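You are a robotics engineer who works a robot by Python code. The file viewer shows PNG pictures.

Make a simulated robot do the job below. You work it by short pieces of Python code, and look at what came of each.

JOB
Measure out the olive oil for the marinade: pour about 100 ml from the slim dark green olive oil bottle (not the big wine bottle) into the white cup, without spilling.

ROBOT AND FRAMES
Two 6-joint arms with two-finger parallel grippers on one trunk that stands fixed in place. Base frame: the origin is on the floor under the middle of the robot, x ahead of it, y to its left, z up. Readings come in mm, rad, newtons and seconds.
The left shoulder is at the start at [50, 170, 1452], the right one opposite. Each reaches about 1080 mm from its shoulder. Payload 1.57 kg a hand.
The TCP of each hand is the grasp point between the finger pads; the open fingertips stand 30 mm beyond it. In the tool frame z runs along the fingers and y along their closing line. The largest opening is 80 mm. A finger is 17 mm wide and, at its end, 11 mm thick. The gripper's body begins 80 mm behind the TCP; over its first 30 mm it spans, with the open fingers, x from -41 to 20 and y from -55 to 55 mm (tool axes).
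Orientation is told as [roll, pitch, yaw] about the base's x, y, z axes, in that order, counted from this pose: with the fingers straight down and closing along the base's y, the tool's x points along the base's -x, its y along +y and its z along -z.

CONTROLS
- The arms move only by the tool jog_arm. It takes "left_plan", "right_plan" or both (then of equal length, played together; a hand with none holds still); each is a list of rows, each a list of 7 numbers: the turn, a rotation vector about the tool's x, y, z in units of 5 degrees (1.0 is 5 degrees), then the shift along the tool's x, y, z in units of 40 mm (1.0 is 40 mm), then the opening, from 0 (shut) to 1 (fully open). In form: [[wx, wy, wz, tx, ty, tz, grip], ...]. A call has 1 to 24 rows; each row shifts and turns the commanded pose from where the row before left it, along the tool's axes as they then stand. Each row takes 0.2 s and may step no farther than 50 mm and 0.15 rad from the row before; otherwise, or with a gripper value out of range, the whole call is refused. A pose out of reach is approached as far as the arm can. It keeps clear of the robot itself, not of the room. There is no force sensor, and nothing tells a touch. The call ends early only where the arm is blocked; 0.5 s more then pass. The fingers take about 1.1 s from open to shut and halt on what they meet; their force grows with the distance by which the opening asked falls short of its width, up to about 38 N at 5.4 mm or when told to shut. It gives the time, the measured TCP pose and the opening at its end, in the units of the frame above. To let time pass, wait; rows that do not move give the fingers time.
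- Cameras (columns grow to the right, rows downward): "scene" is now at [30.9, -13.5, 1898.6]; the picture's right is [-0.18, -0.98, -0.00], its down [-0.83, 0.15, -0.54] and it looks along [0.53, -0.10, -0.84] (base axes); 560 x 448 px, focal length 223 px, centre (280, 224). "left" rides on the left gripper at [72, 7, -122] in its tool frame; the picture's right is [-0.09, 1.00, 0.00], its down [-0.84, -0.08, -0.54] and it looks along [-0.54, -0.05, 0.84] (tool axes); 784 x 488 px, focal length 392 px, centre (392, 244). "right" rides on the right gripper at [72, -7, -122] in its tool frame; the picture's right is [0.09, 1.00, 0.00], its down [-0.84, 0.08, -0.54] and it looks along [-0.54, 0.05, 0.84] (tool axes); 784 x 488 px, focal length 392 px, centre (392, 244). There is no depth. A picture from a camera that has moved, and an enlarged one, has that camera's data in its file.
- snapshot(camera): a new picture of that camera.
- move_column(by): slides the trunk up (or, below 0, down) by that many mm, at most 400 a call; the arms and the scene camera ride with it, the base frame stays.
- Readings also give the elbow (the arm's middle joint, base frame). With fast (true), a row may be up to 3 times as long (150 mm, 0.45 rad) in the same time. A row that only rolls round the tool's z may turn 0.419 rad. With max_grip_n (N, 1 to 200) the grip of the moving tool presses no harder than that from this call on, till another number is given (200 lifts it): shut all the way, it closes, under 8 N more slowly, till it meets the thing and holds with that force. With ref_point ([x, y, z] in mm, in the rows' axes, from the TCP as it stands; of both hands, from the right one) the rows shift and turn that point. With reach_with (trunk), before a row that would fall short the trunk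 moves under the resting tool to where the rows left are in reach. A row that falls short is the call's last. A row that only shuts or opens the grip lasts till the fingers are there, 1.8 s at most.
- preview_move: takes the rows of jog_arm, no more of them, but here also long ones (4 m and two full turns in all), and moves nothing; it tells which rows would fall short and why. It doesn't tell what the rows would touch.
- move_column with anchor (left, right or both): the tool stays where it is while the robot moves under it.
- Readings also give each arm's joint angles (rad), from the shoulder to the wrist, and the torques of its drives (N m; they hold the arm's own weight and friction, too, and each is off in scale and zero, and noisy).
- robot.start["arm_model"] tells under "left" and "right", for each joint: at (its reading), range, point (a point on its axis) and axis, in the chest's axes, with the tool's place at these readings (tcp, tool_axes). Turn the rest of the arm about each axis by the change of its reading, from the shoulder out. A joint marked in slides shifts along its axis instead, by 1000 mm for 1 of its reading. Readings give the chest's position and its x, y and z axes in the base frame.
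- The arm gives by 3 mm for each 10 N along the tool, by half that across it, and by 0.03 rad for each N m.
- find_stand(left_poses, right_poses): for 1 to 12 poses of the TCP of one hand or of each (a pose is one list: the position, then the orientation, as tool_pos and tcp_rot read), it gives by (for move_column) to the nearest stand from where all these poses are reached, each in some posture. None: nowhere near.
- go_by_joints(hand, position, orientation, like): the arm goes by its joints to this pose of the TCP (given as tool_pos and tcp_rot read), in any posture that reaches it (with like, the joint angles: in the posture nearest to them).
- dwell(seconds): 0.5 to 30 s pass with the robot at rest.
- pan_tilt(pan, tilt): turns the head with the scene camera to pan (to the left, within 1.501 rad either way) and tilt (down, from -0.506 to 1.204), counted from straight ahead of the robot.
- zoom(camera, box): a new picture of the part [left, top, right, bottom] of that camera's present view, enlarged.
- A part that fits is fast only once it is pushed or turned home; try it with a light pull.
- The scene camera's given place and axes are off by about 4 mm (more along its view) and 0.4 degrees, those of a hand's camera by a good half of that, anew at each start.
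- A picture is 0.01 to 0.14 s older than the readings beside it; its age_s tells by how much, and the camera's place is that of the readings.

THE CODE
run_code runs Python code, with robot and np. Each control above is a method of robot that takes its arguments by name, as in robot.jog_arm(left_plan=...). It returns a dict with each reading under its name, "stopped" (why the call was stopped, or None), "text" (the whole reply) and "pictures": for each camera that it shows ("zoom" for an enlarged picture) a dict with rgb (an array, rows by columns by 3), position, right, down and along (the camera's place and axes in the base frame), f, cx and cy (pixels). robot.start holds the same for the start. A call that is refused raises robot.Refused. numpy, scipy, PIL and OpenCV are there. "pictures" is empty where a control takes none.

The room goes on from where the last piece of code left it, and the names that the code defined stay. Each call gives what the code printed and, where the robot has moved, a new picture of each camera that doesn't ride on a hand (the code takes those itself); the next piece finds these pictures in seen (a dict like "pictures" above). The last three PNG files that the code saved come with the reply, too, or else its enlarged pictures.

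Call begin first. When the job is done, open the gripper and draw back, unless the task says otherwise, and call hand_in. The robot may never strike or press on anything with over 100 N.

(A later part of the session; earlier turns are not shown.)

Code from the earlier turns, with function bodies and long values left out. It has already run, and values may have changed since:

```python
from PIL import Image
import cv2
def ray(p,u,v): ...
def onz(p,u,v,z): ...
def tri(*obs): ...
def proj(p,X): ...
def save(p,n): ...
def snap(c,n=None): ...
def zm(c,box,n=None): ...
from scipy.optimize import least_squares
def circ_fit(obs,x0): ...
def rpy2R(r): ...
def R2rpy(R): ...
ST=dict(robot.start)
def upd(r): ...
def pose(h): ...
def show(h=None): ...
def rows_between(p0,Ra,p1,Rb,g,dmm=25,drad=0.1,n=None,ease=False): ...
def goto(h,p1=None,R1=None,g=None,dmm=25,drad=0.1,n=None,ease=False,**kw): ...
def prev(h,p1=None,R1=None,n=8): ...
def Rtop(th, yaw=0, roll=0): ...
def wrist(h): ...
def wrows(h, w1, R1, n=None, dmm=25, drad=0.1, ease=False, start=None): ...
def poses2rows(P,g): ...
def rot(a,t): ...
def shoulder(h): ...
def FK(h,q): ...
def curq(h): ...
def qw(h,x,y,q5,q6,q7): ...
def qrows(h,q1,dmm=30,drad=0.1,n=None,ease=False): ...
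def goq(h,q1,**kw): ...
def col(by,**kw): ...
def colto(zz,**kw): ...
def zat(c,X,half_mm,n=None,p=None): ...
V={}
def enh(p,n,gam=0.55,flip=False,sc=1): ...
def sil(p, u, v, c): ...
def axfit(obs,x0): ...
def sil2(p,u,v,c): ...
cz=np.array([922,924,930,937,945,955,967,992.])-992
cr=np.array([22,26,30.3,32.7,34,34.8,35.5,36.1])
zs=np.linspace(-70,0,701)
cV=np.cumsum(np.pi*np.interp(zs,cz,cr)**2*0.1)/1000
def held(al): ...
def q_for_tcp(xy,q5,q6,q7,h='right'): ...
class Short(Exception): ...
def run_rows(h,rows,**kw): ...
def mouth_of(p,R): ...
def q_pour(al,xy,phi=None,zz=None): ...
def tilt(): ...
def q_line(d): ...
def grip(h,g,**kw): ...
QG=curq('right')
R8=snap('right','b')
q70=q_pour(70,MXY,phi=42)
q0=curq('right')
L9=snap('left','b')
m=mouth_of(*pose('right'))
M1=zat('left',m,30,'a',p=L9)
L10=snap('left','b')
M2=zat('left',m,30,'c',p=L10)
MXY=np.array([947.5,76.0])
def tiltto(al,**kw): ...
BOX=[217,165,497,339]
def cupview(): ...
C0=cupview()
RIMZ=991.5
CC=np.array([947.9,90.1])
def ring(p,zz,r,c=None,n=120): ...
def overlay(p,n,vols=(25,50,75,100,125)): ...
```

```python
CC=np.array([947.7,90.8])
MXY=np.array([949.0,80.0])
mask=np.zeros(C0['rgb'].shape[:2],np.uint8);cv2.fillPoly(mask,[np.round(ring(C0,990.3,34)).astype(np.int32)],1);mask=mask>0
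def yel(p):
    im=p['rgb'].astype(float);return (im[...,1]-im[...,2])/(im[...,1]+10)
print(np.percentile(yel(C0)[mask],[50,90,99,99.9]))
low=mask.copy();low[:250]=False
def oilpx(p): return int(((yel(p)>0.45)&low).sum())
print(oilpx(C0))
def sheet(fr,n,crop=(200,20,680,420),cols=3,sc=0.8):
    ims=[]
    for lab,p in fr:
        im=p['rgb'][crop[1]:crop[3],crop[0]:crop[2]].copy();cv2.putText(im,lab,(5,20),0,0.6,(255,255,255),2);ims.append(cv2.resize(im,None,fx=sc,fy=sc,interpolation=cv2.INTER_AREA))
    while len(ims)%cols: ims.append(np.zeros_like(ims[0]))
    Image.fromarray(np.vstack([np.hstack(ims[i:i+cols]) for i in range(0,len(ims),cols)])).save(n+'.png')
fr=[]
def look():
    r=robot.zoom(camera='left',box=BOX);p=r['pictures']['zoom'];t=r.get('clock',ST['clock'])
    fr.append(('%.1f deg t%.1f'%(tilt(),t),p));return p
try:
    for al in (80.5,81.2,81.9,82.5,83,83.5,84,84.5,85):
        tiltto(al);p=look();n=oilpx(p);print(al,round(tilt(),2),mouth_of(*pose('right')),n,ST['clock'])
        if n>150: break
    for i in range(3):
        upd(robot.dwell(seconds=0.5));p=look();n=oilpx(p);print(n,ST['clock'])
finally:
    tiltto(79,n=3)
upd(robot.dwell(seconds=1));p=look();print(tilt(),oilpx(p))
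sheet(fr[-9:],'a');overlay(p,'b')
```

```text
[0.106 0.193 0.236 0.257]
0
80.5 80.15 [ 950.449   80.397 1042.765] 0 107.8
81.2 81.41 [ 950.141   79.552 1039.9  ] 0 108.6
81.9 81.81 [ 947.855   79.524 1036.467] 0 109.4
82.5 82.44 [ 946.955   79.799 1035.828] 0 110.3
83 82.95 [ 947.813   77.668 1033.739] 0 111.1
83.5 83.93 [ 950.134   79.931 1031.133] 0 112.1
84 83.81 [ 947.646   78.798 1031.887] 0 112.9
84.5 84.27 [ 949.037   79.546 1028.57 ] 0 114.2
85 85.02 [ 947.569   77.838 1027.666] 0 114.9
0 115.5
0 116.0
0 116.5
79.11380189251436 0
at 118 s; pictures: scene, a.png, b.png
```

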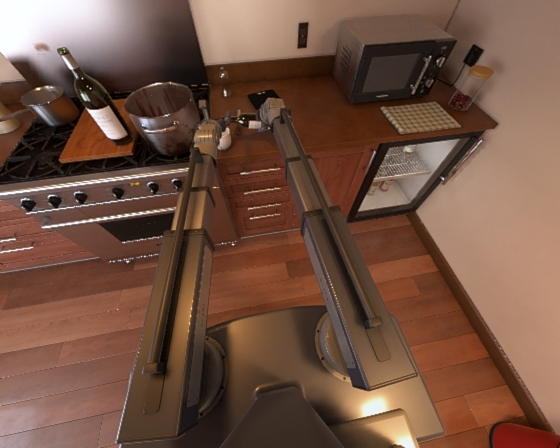

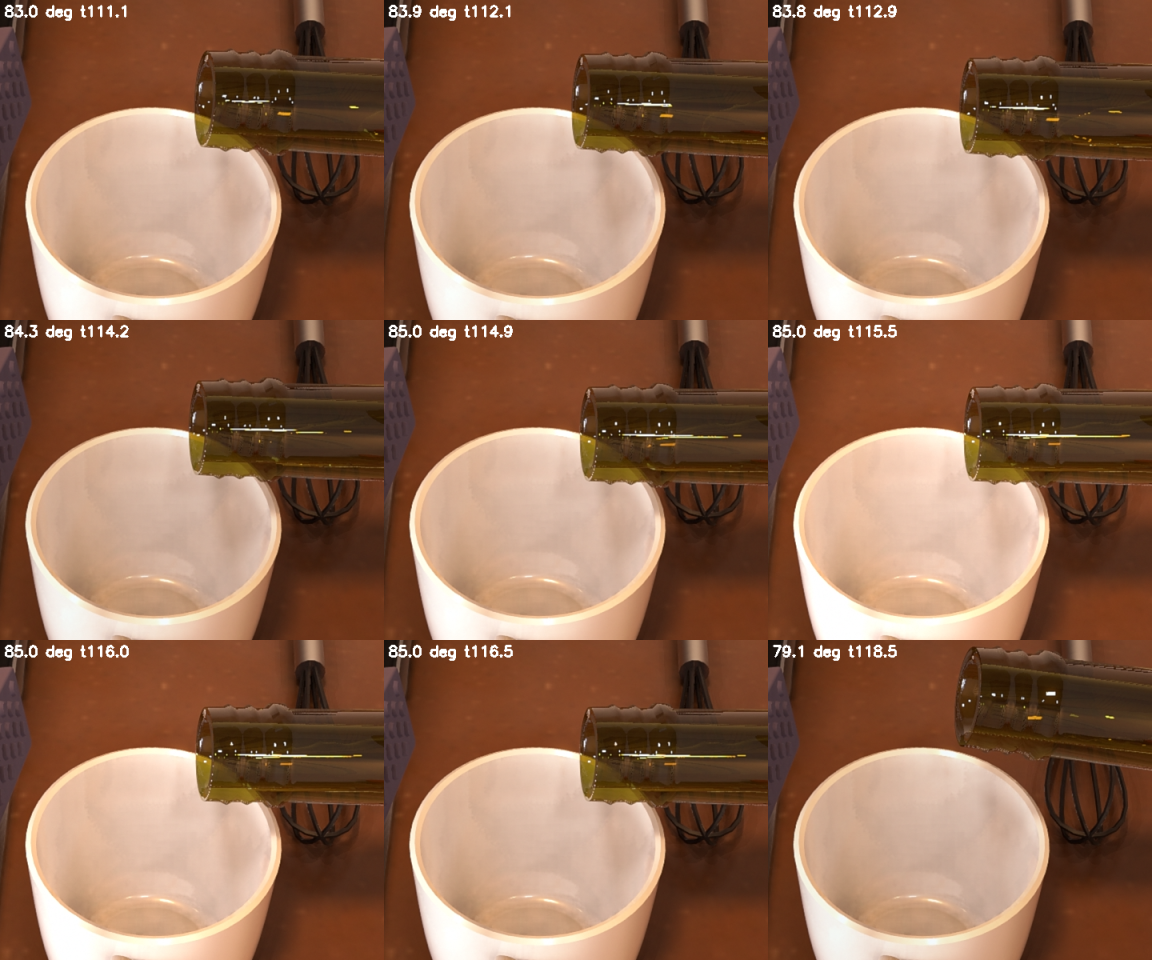

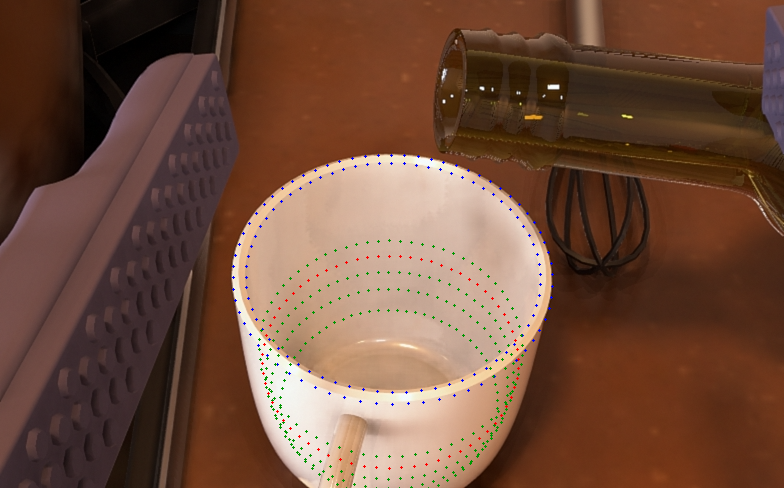

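```python
for i,nm in ((-2,'a'),(-8,'b')):
    enh({'rgb':fr[i][1]['rgb'][60:260,400:784]},nm,gam=0.6,sc=2.5)
save(snap('right'),'c')
```

```text
at 118 s; pictures: a.png, b.png, c.png
```

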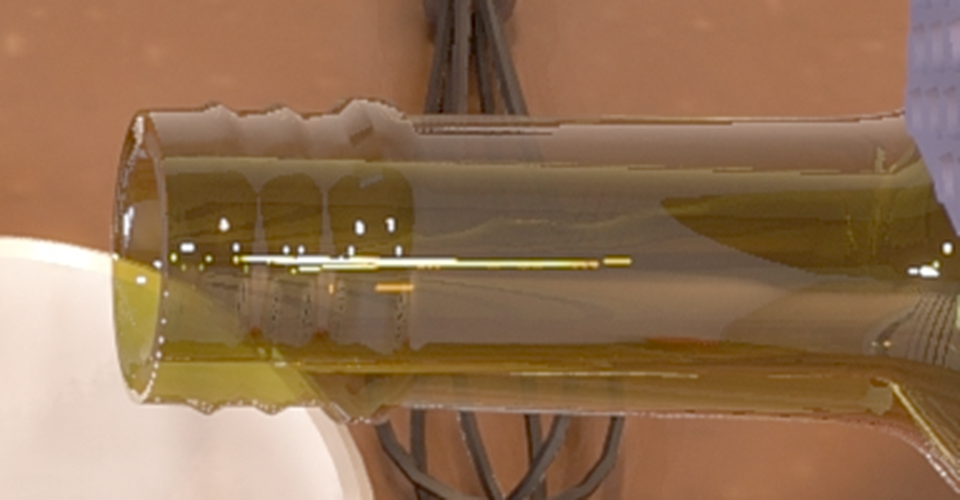

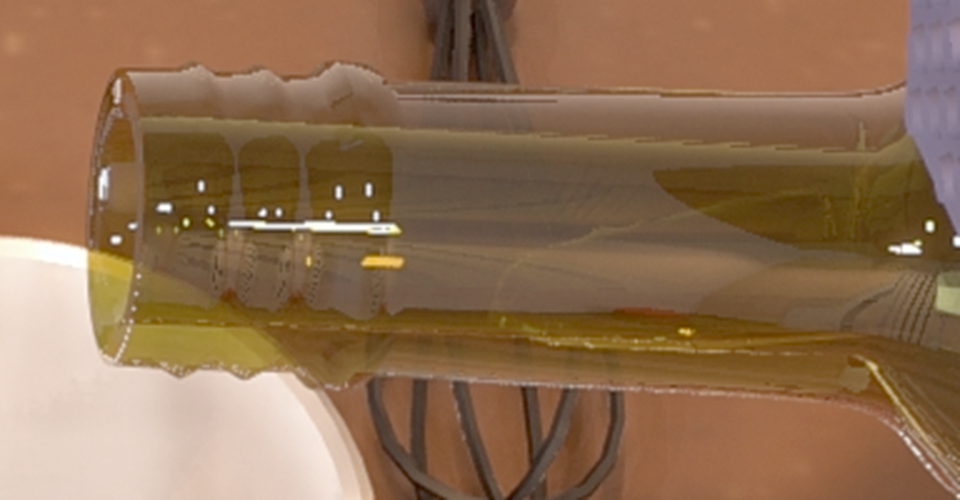

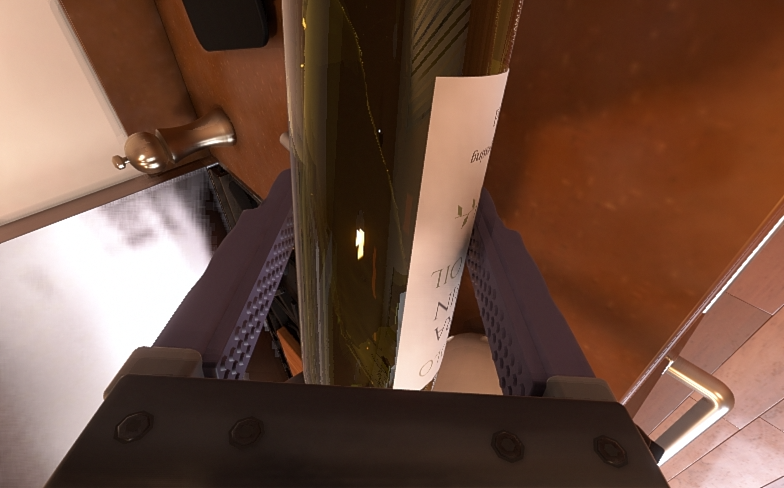

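```python
def qp(al):
    q=q_pour(al,MXY,phi=42)
    if mouth_of(*FK('right',q))[2]<1023: q=q_pour(al,MXY,zz=1023)
    return q
def tiltto(al,**kw):
    kw=kw or dict(dmm=3,drad=0.012)
    goq('right',qp(al),**kw)
MXY=np.array([949.0,81.0])
def oilpx(p): return int(((yel(p)>0.33)&low).sum())
fr=[]
try:
    tiltto(84,dmm=3,drad=0.012,ease=True)
    for al in (85,85.6,86.1,86.6,87.1,87.6):
        tiltto(al);p=look();n=oilpx(p);print(al,round(tilt(),2),mouth_of(*pose('right')),n,ST['clock'])
        if n>150: break
    for i in range(3):
        upd(robot.dwell(seconds=0.5));p=look();n=oilpx(p);print(n,ST['clock'])
finally:
    tiltto(81,n=3)
upd(robot.dwell(seconds=1));p=look();print(tilt(),oilpx(p))
sheet(fr[-9:],'a');overlay(p,'b')
```

```text
85 84.96 [ 948.924   80.746 1026.144] 0 121.8
85.6 85.65 [ 949.513   79.821 1024.815] 0 122.8
86.1 86.28 [ 947.955   79.622 1022.262] 101 123.6
86.6 86.45 [ 950.247   79.569 1022.529] 2069 124.4
4202 125.0
4977 125.7
5686 126.4
80.88997105741991 3902
at 129 s; pictures: scene, a.png, b.png
```

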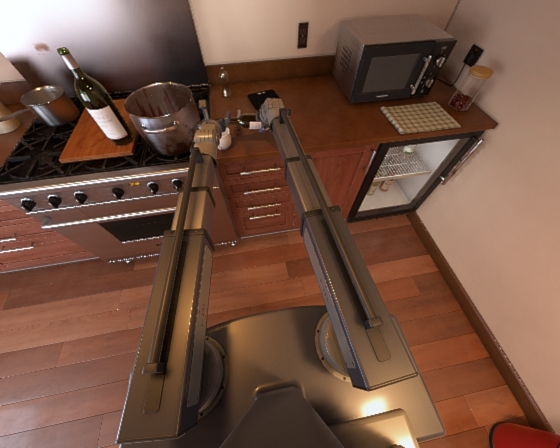

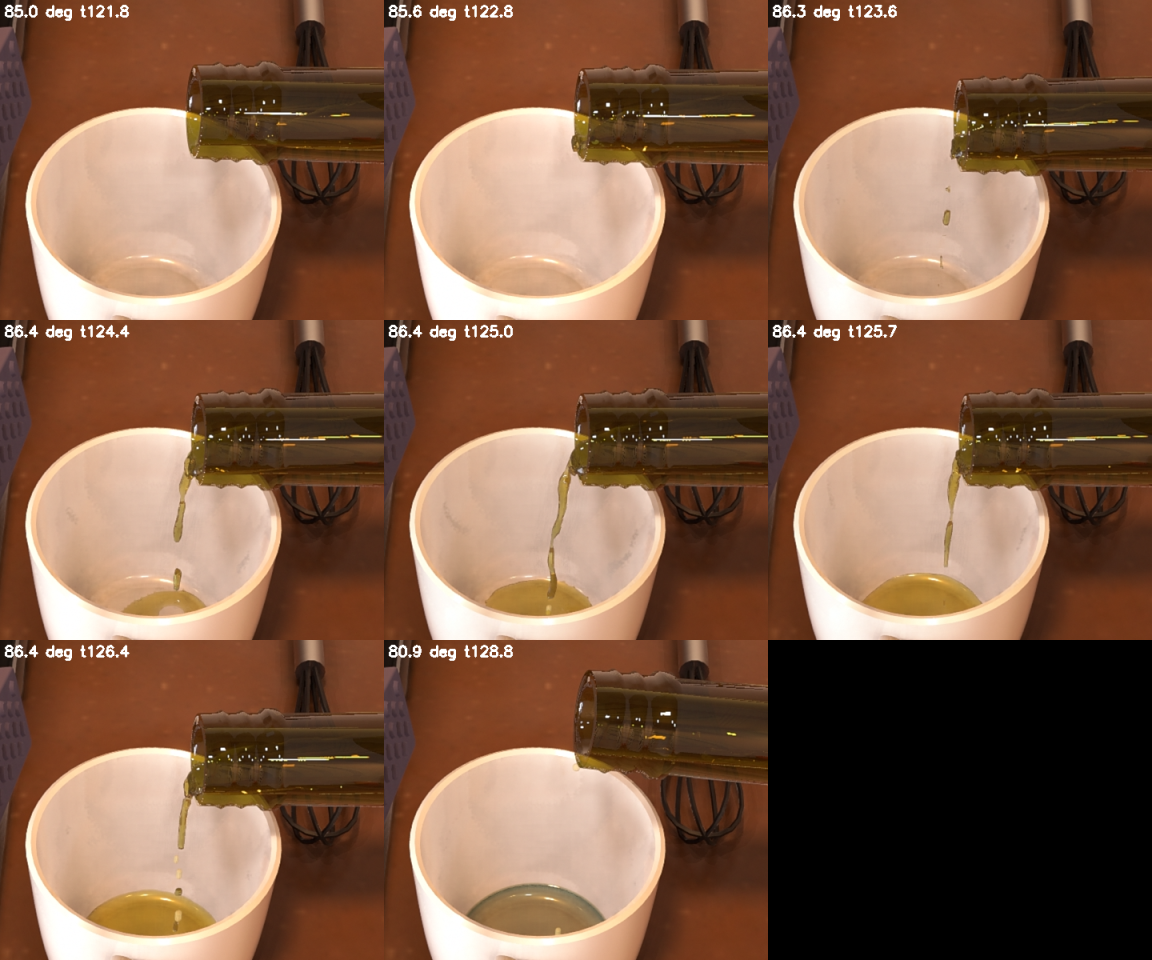

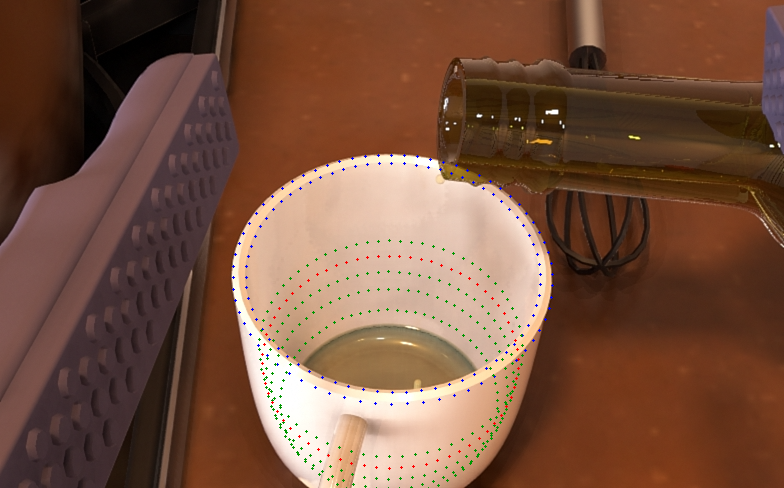

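```python
from scipy.ndimage import map_coordinates,gaussian_filter
def level(p,ang=(-5,45)):
    im=gaussian_filter(p['rgb'][...,2].astype(float),0.8)
    t=np.radians(np.linspace(ang[0],ang[1],40));ds=np.arange(-69,-15,0.1);prof=[]
    for d_ in ds:
        r=np.interp(d_,cz,cr);uv=proj(p,np.stack([CC[0]+r*np.cos(t),CC[1]+r*np.sin(t),np.full(len(t),RIMZ+d_)],1))
        prof.append(np.mean(map_coordinates(im,[uv[:,1],uv[:,0]],order=1)))
    prof=np.array(prof);k=8;gr=prof[2*k:]-prof[:-2*k];i=int(np.argmax(gr))
    return float(ds[i+k]),float(np.interp(ds[i+k],zs,cV)),float(gr[i])
for lab,p in fr[-5:]: print(lab,np.round(level(p),1))
LEV=[fr[-1][1]]
def pour_to(target,vnow,head=1.3,tmax=30):
    global fr
    fr=[];log=[]
    t0=ST['clock']
    try:
        al=85.5+vnow/33
        tiltto(al-0.5,dmm=3,drad=0.012,ease=True)
        v=vnow;cur=al-0.5
        while ST['clock']-t0<tmax:
            want=min(85.5+v/33+head,91)
            if want-cur>0.3:
                cur=min(want,cur+0.9);tiltto(cur)
            else: upd(robot.dwell(seconds=0.5))
            p=look();d_,vv,c_=level(p);log.append((ST['clock'],tilt(),vv,c_))
            if c_<15: print('level unclear');break
            v=max(v,vv)
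            if v>=target: break
    finally:
        tiltto(tilt()-5,n=3)
    upd(robot.dwell(seconds=2));p=look()
    print(np.round(log,1));print('final',np.round(level(p),1),tilt())
    return p
p=pour_to(52,12);LEV.append(p)
idx=np.linspace(0,len(fr)-1,min(9,len(fr))).astype(int);sheet([fr[i] for i in idx],'a');overlay(p,'b')
```

```text
86.4 deg t124.4 [-68.2   3.4  13.2]
86.4 deg t125.0 [-68.2   3.4  56.9]
86.4 deg t125.7 [-67.9   4.   68.8]
86.4 deg t126.4 [-66.2   7.8  63.9]
80.9 deg t128.8 [-64.   13.3  69.5]
[[132.1  86.2  13.3  72.7]
 [133.   87.4  10.2  73.8]
 [133.7  87.4  12.8  64.4]
 [134.4  87.4  16.5  73.7]
 [135.1  87.4  22.3  63.2]
 [135.9  87.6  25.3  62.8]
 [136.6  87.6  26.2  66.1]
 [137.3  87.6  30.9  66.2]
 [138.   87.6  33.8  59.6]
 [139.   87.7  37.   71.8]
 [139.6  87.7  38.   76.2]
 [140.3  87.7  39.3  68.6]
 [141.   87.7  41.   64.1]
 [141.7  87.7  44.   57.9]
 [143.   88.6  48.1  57.5]
 [143.7  88.6  49.5  58. ]
 [144.4  88.6  54.7  80.1]]
final [-49.7  59.   78.6] 83.64016847404787
at 147 s; pictures: scene, a.png, b.png
```

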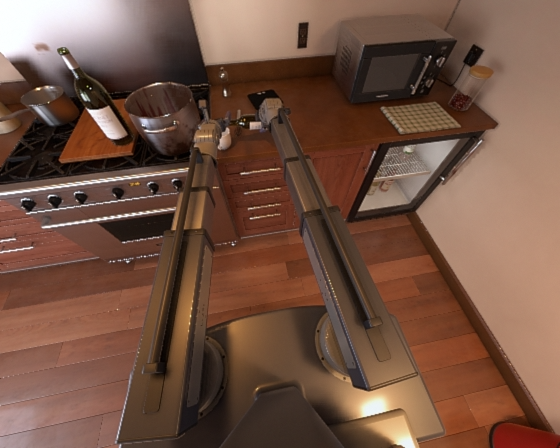

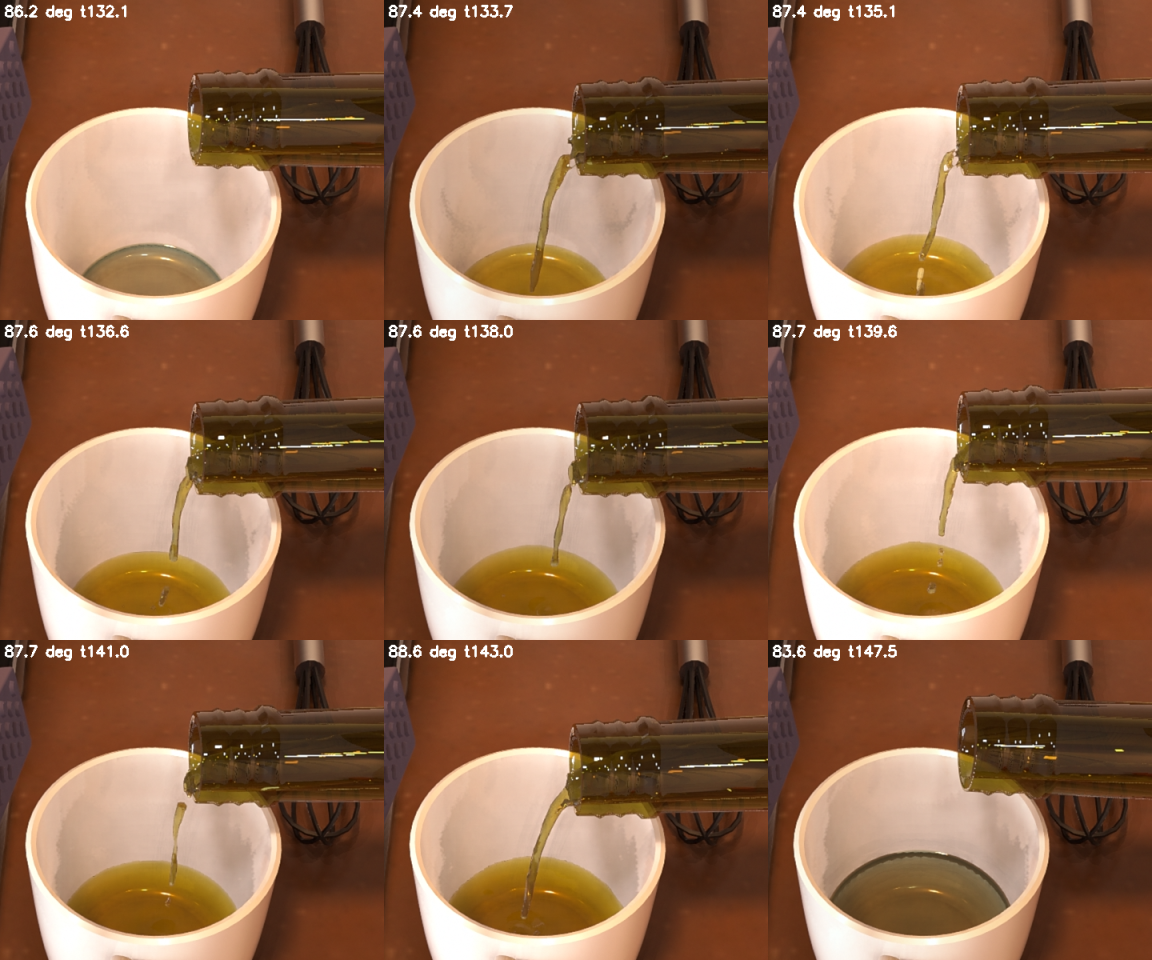

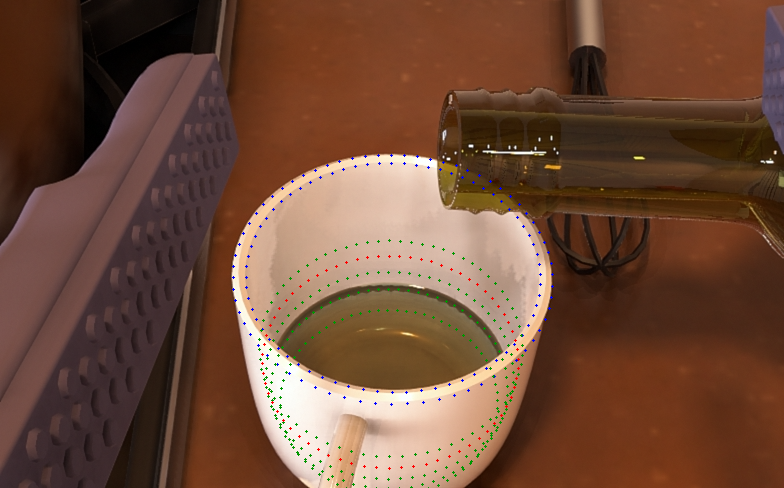

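```python
p=pour_to(90,56,head=1.4);LEV.append(p)
idx=np.linspace(0,len(fr)-1,min(9,len(fr))).astype(int);sheet([fr[i] for i in idx],'a');overlay(p,'b')
show('right')
```

```text
[[150.2  87.7  59.   84.1]
 [151.1  88.7  59.3  81.8]
 [151.8  88.7  63.6  70.9]
 [152.7  88.9  66.5  83.4]
 [153.4  88.7  69.4  79.9]
 [154.1  88.7  71.6  84.3]
 [154.8  88.7  74.1  76.1]
 [155.5  88.7  75.9  82.6]
 [156.2  88.7  77.8  78.7]
 [156.9  88.7  79.6  82.5]
 [157.6  88.7  81.5  76.7]
 [158.2  88.7  83.3  76.8]
 [158.9  88.7  84.4  80. ]
 [159.8  89.7  85.9  81.7]
 [160.5  89.7  88.9  76.4]
 [161.2  89.7  91.5  78.4]]
final [-40.9  91.1  77. ] 85.129858741388
right [ 960.4  -96.2 1012.7] z [ 0.74   0.106 -0.664] x [ 0.066 -0.994 -0.085] gap 61.7 q [-0.066, 0.0, 0.166, 0.182, 0.087, -0.73, -1.573]
chest [1.8, 0.2, 1159.6] t 164.6
at 165 s; pictures: scene, a.png, b.png
```

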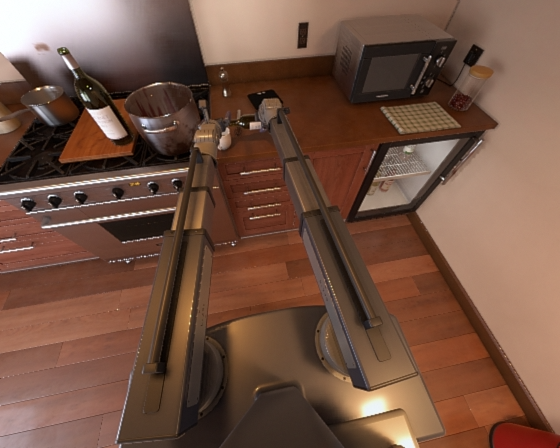

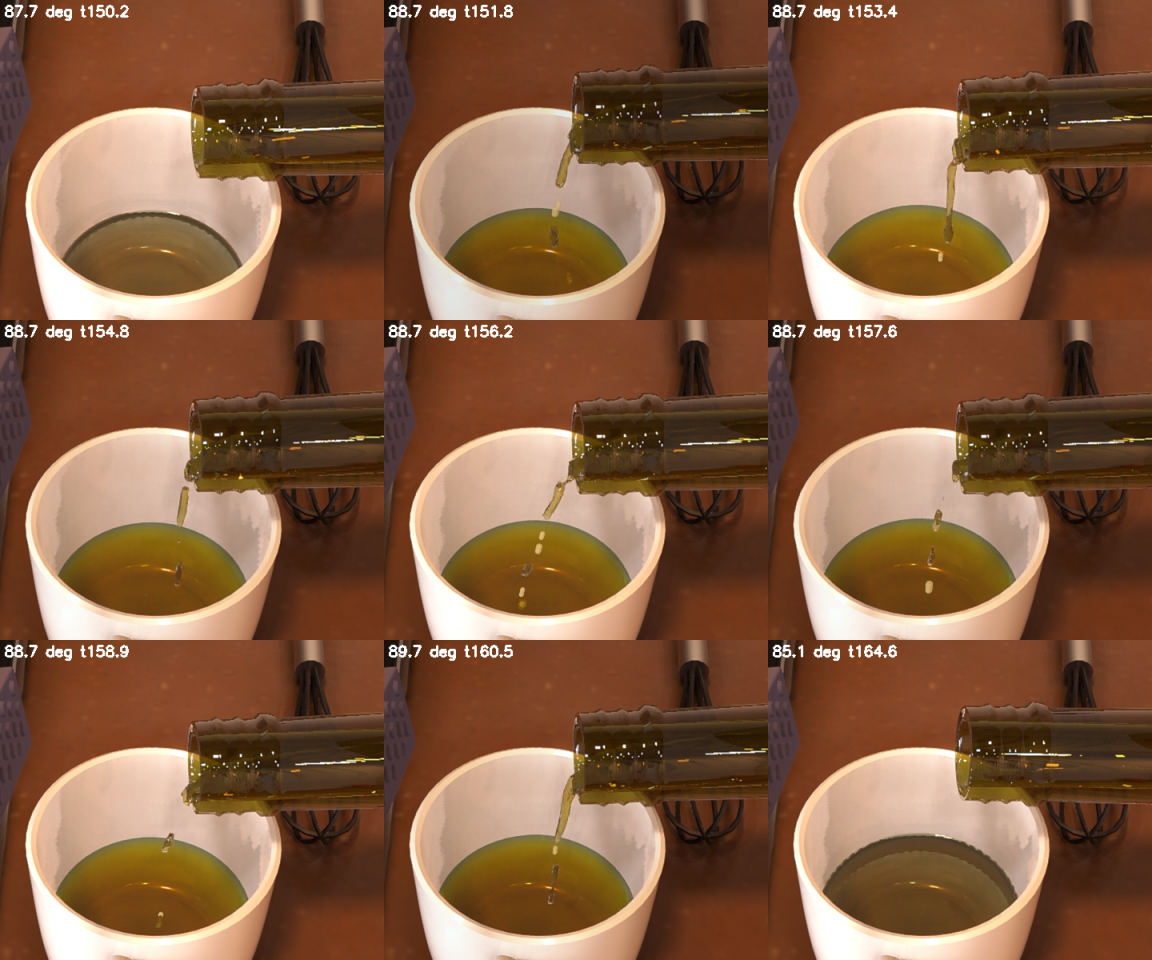

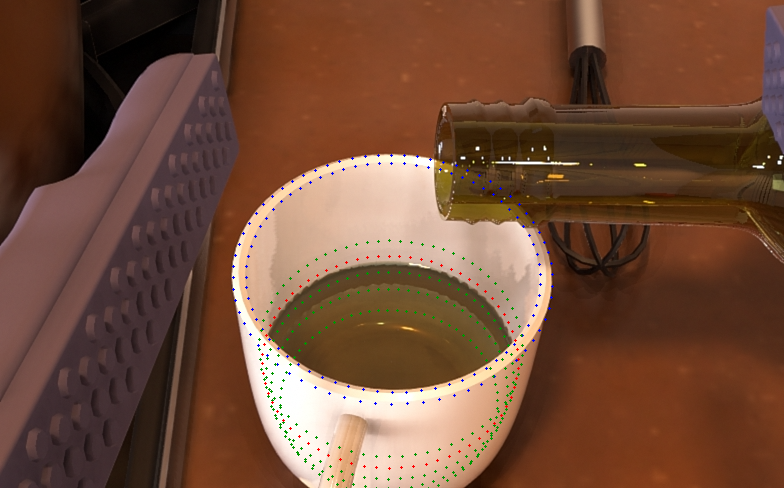

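```python
tiltto(70,dmm=5,drad=0.02,ease=True);upd(robot.dwell(seconds=3))
goq('left',qw('left',620,110,0,-0.27,-2.95),dmm=12,drad=0.05)
goq('right',q_pour(45,[935,-10],phi=39),dmm=8,drad=0.03,ease=True)
goq('right',QG,dmm=10,drad=0.04,ease=True);upd(robot.dwell(seconds=3));show('right');print(tilt())
R10=snap('right')
im=np.hstack([R8['rgb'][:400,260:540],R10['rgb'][:400,260:540]]);enh({'rgb':im},'a',gam=0.55,sc=2)
Bz=zm('right',[230,150,550,350]);enh(Bz,'b',gam=0.5)
Sz=zat('scene',[909,-192,1180],90);enh(Sz,'c',gam=0.6,sc=1.5)
```

```text
right [ 913.7 -194.2 1158.9] z [0.905 0.425 0.008] x [ 0.009 -0.001 -1.   ] gap 61.7 q [0.175, 0.0, 0.129, 0.143, 1.585, -0.613, -1.588]
chest [1.7, 0.4, 1158.4] t 189.8
0.5039924005658105
at 190 s; pictures: scene, a.png, b.png, c.png
```

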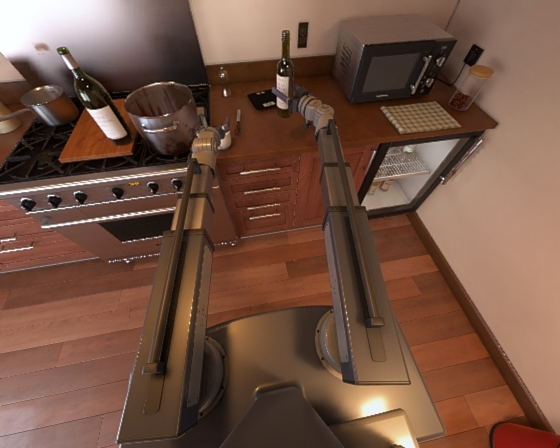

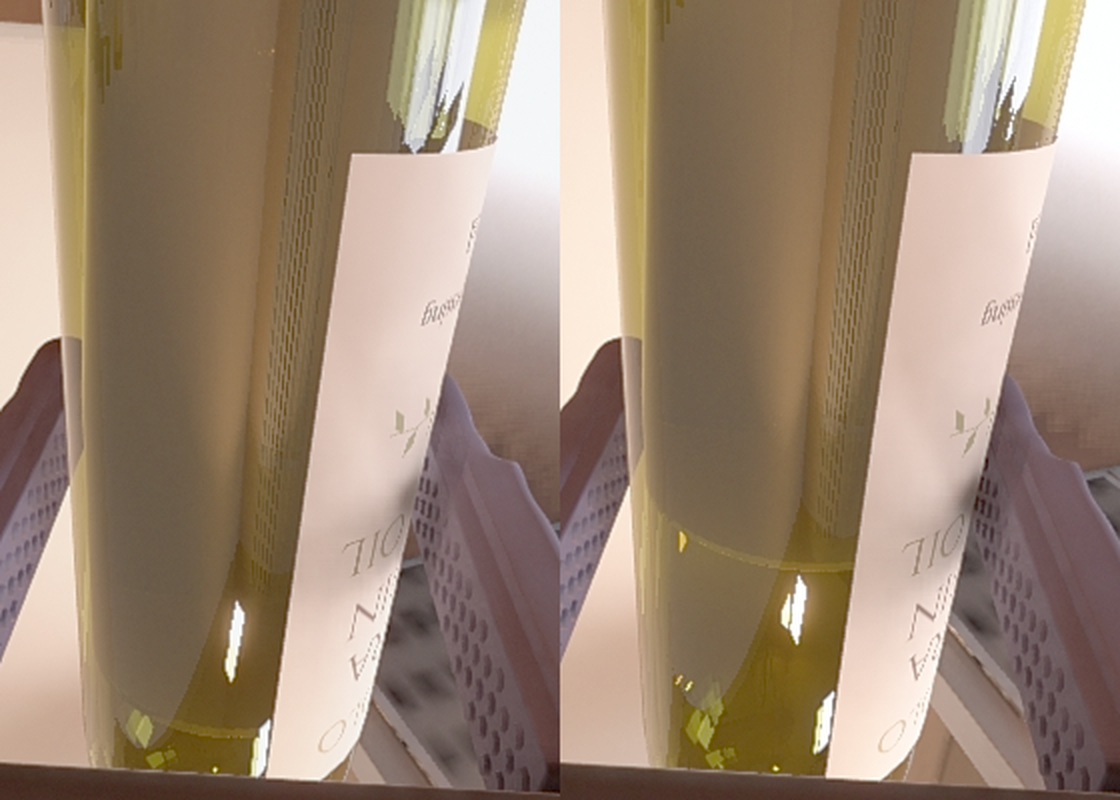

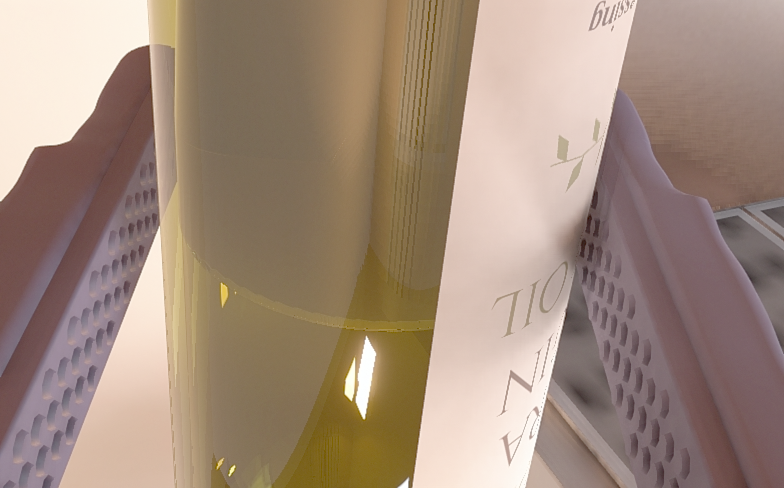

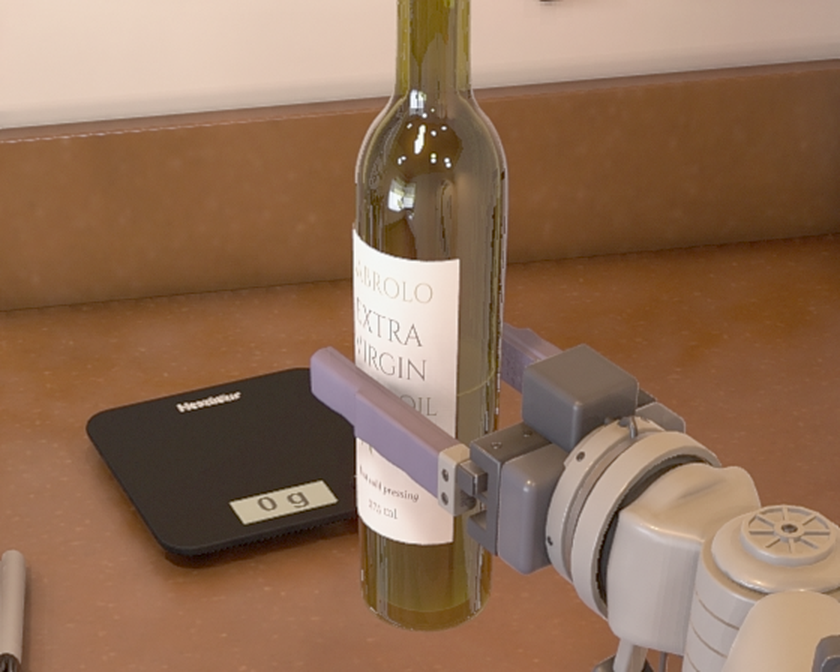

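```python
camp=np.array([72,-3.5,-122.]);ca=np.array([-0.54,0.05,0.84]);crt=np.array([0.09,1,0]);cd=np.array([-0.84,0.08,-0.54])
p_,R_=pose('right')
ca,crt,cd=[R_.T@R10[k] for k in ('along','right','down')]
def tray(u,v): return ca+crt*(u-392)/392+cd*(v-244)/392
# axis from the silhouettes with R=31
def rs(x):
    o=[]
    for u,v in [(283,10),(291,170),(302,360),(519,10),(483,190),(440,360)]:
        d=tray(u,v)[1:];n=np.array([-d[1],d[0]])/np.linalg.norm(d);o.append(abs((camp[1:]-x)@n)-31.0)
    return o
s=least_squares(rs,[0,0]);print(s.x,s.fun)
def hit(u,v,ax,r=28.3):
    d=tray(u,v);o=camp[1:]-ax;A=d[1:]@d[1:];B=2*o@d[1:];C=o@o-r*r;t=(-B-np.sqrt(B*B-4*A*C))/2/A;return camp+t*d
for ax in (s.x,np.zeros(2)):
    h0,h1=hit(380,367.5,ax),hit(390,283.5,ax);print(h0,h1,h1[0]-h0[0],np.pi*28.3**2*(h1[0]-h0[0])/1000)
goq('left',qw('left',800,95,0,-0.5,-2.95),dmm=12,drad=0.04) if False else None
colto(1290)
goq('left',qw('left',838,90,0,np.radians(-52),-2.95),dmm=12,drad=0.04);upd(robot.dwell(seconds=0.7));show('left')
V['top2']=zat('left',[948,90,990],48,'a');L12=snap('left','b')
overlay(V['top2'],'c',vols=(91,))
```

```text
[-0.536  1.101] [ 0.151  0.189 -0.367 -0.757  0.887 -0.154]
[-42.494   2.532 -27.033] [ -3.604   2.706 -27.013] 38.89068077390593 97.85168063246797
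[-41.095   2.458 -28.193] [ -2.677   2.63  -28.178] 38.41844077445961 96.66349167078998
left [ 971.8   78.  1113.6] z [ 0.61  -0.059 -0.79 ] x [0.79  0.116 0.602] gap 80.0 q [-0.099, 0.0, 0.195, 0.195, -0.003, -0.909, -2.944]
chest [0.8, -0.2, 1290.4] t 196.8
at 197 s; pictures: scene, a.png, b.png, c.png
```

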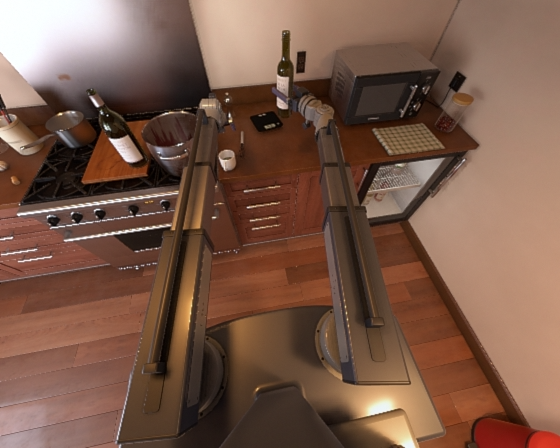

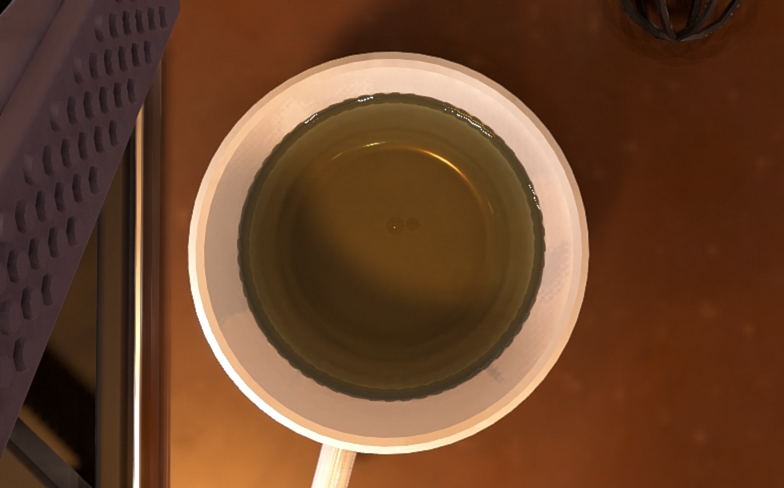

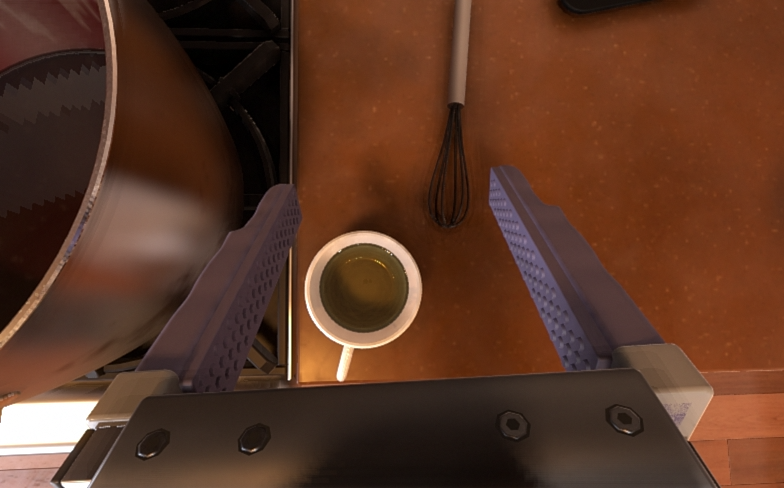

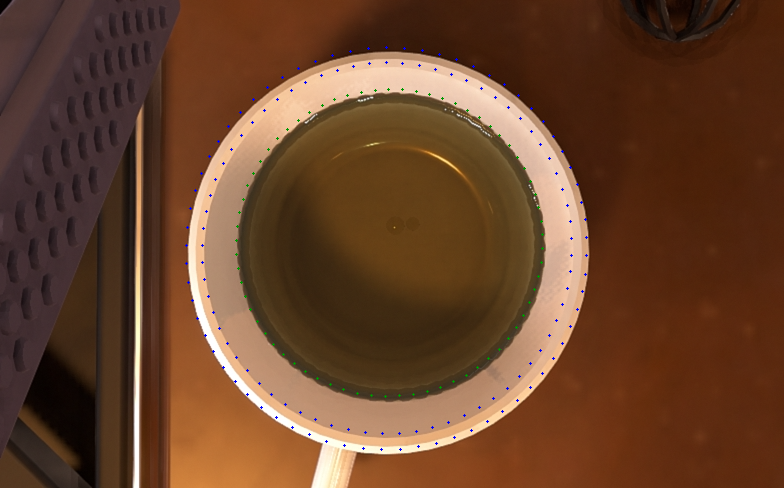

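```python
goq('left',qw('left',620,110,0,-0.27,-2.95),dmm=12,drad=0.04)
colto(1159)
goq('right',q_pour(45,[935,-10],phi=39),dmm=10,drad=0.04,ease=True)
goq('right',q_pour(70,MXY,phi=42),dmm=8,drad=0.025,ease=True)
goq('left',qw('left',660,105,0,-0.27,-2.95),dmm=10,drad=0.04)
tiltto(83,dmm=4,drad=0.015,ease=True);upd(robot.dwell(seconds=1));show();print(tilt(),mouth_of(*pose('right')))
fr=[];p=look();print(level(p));overlay(p,'a');save(snap('right'),'b')
```

```text
left [ 871.2   82.8 1097.2] z [ 0.957 -0.099 -0.271] x [0.284 0.159 0.945] gap 80.0 q [-0.105, 0.0, 0.106, 0.106, 0.003, -0.274, -2.957]
right [ 958.3  -94.9 1011.5] z [ 0.734  0.13  -0.667] x [ 0.067 -0.991 -0.12 ] gap 61.7 q [-0.063, 0.0, 0.168, 0.18, 0.126, -0.735, -1.578]
chest [1.2, -0.7, 1159.0] t 225.8
83.12450645843013 [ 946.433   81.421 1032.809]
(-41.40000000000157, 89.25041885844674, 78.3368874948489)
at 226 s; pictures: scene, a.png, b.png
```

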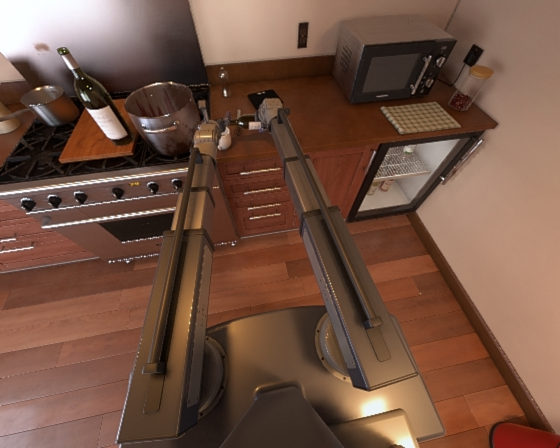

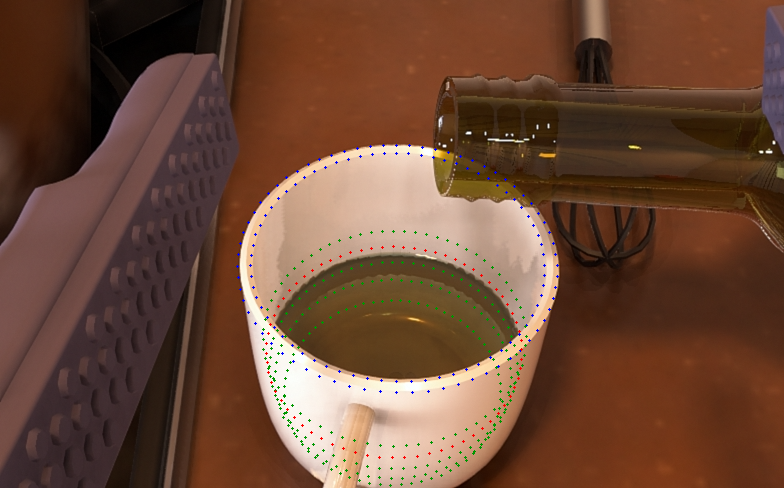

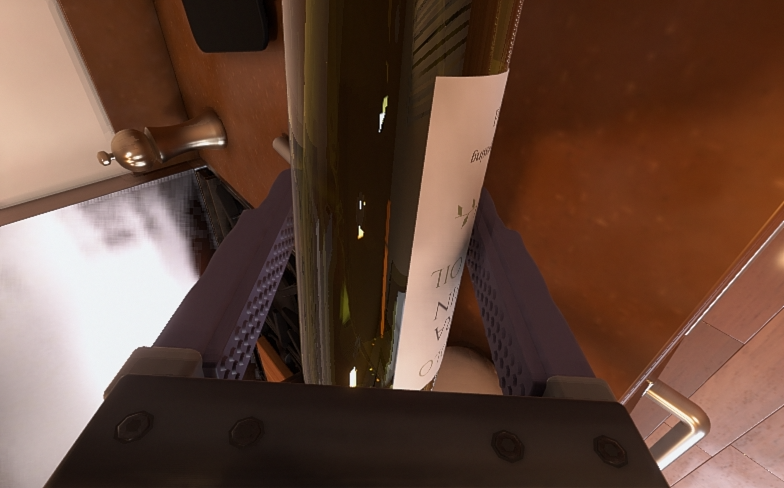

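```python
p=pour_to(96.5,90,head=1.35,tmax=14);LEV.append(p)
idx=np.linspace(0,len(fr)-1,min(9,len(fr))).astype(int);sheet([fr[i] for i in idx],'a');overlay(p,'b')
```

```text
[[230.3  88.7  89.3  85.4]
 [231.2  89.4  89.6  82.9]
 [231.9  89.4  89.6  82.6]
 [232.6  89.4  94.1  79.8]
 [233.3  89.4  94.5  86.1]
 [234.   89.4  96.   78.4]
 [234.7  89.4  96.7  87.1]]
final [-40.1  94.1  60.9] 84.44230938723102
at 238 s; pictures: scene, a.png, b.png
```

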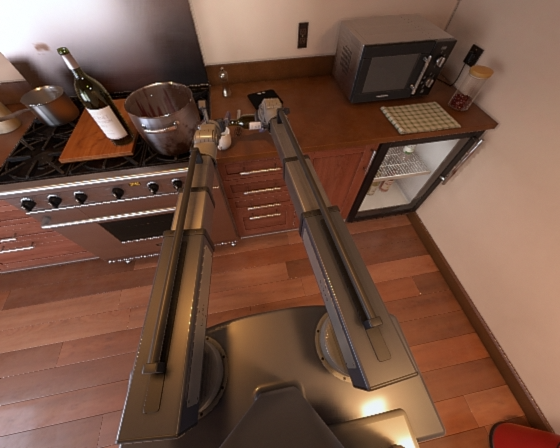

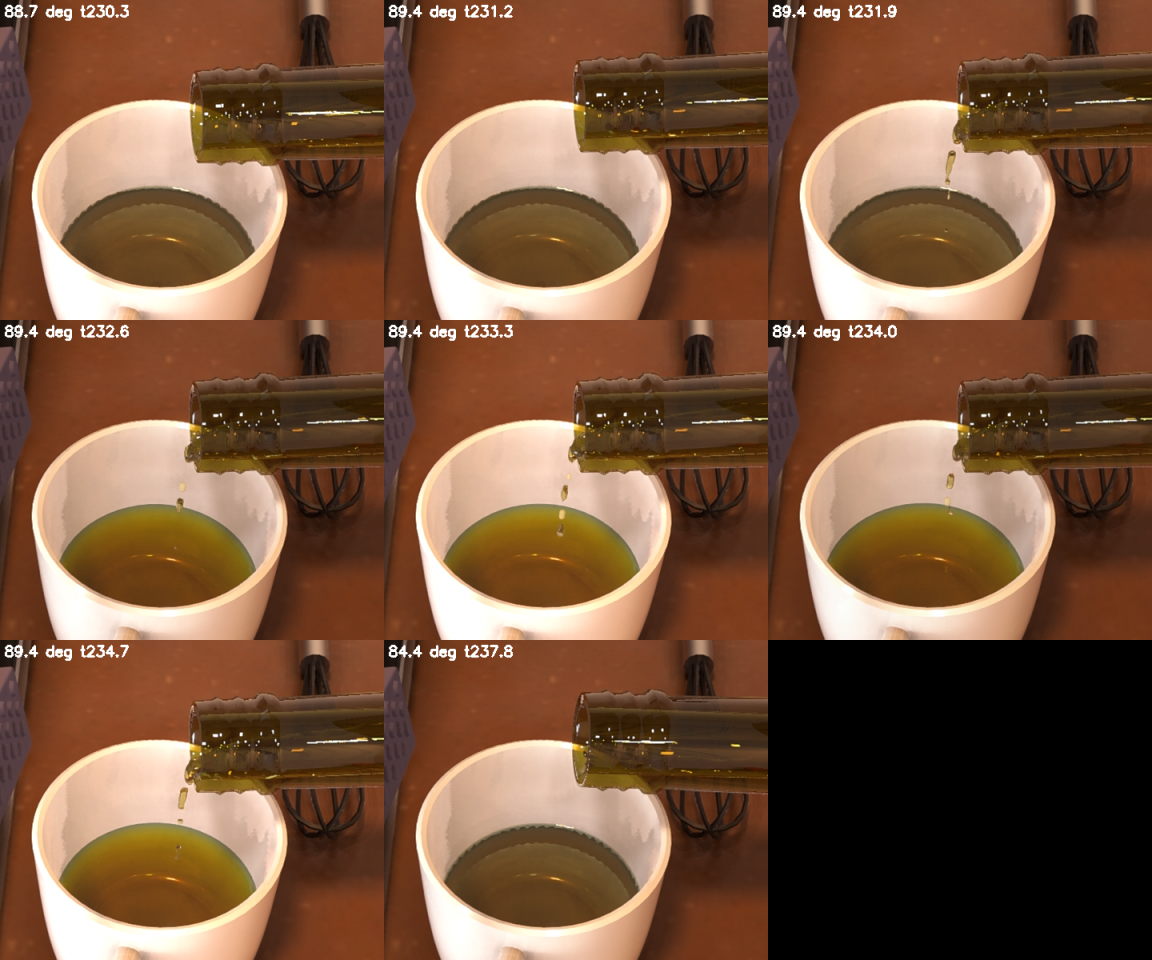

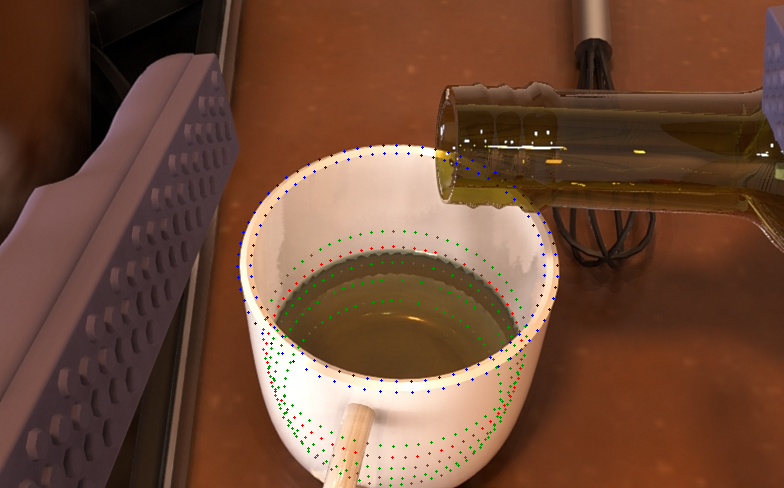

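```python
tiltto(70,dmm=5,drad=0.02,ease=True);upd(robot.dwell(seconds=3))
goq('left',qw('left',500,130,0,-0.27,-2.95),dmm=12,drad=0.05)
goq('right',q_pour(45,[935,-10],phi=39),dmm=8,drad=0.03,ease=True)
QP=QG.copy();QP[2]=np.pi/2;QP[4]=-np.pi/2
goq('right',QP,dmm=10,drad=0.04,ease=True);upd(robot.dwell(seconds=2));show('right');print(tilt())
R11=snap('right')
Bz2=zm('right',[230,150,550,350]);enh(Bz2,'a',gam=0.5)
colto(1032);upd(robot.dwell(seconds=0.7));show();print(tilt(),ST['right_joint torques'])
save(snap('right'),'b')
zs_=zat('scene',[900,-200,1000],150,'c')
```

```text
right [ 910.  -193.  1157.3] z [ 0.904  0.427 -0.004] x [-0.002 -0.005 -1.   ] gap 61.7 q [0.175, 0.0, 0.129, 0.14, 1.564, -0.614, -1.571]
chest [0.8, -0.9, 1159.0] t 264.5
0.33210506202398343
left [714.6 112.  973.7] z [ 0.958 -0.082 -0.274] x [0.284 0.165 0.944] gap 80.0 q [-0.086, 0.0, 0.028, 0.028, 0.012, -0.276, -2.965]
right [ 910.2 -191.4 1031.2] z [ 0.906  0.424 -0.008] x [-0.006 -0.007 -1.   ] gap 61.7 q [0.175, 0.0, 0.129, 0.141, 1.559, -0.614, -1.566]
chest [1.0, 0.3, 1032.8] t 267.2
0.5039924005658105 [0.05, 0.01, -0.02, 0.0, 1.31, 0.02, 0.0]
at 267 s; pictures: scene, a.png, b.png, c.png
```

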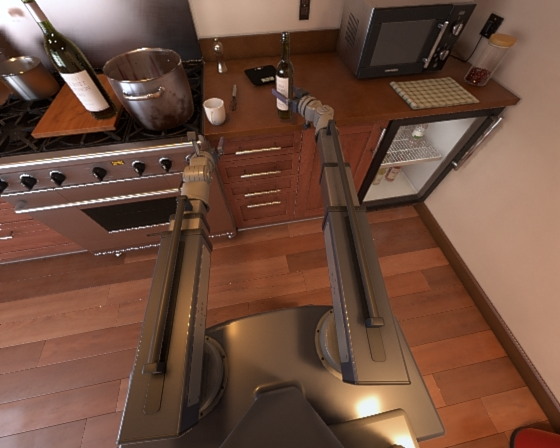

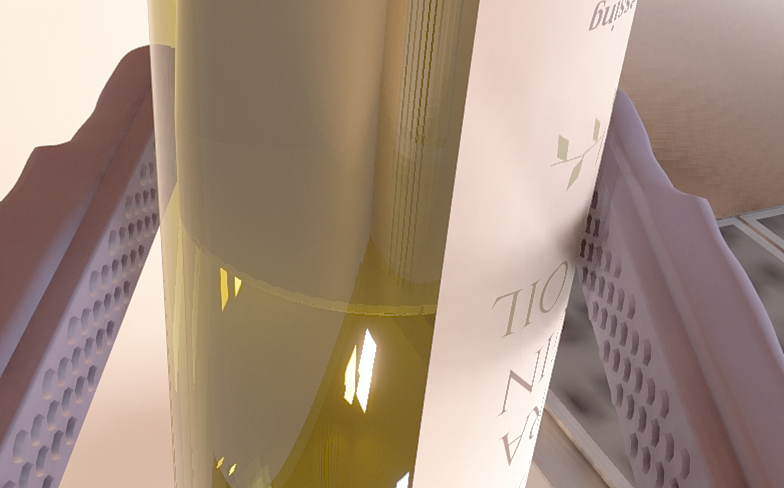

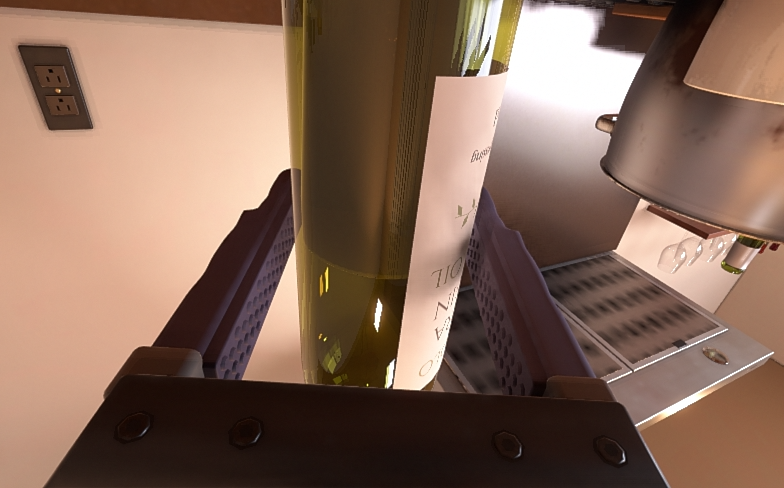

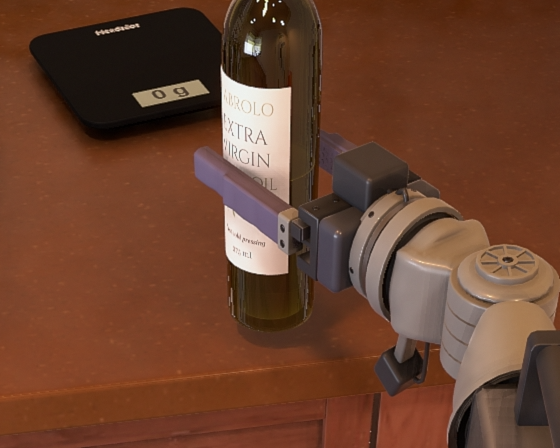

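```python
h2=hit(390,150+314*200/488,np.zeros(2));print('bottle drop ml',np.pi*28.3**2*(h2[0]-hit(380,367.5,np.zeros(2))[0])/1000)
for d_ in (-8,-3,-2,-2,-2):
    col(d_);upd(robot.dwell(seconds=0.5));tq=ST['right_joint torques'][4];print(ST['chest position'][2],ST['right_tool_pos'],tq,round(tilt(),2))
    if tq<0.85 or ST['chest position'][2]<1016.6: break
save(snap('right'),'b')
zs_=zat('scene',[900,-200,1000],150,'c')
```

```text
bottle drop ml 101.33203615605217
1025.5 [910.5, -192.9, 1022.6] 1.31 0.5
1022.2 [909.5, -192.0, 1019.5] 1.24 0.5
1019.9 [909.9, -192.6, 1017.3] 1.2 0.39
1018.1 [909.5, -193.1, 1017.2] 0.07 0.1
at 272 s; pictures: scene, b.png, c.png
```

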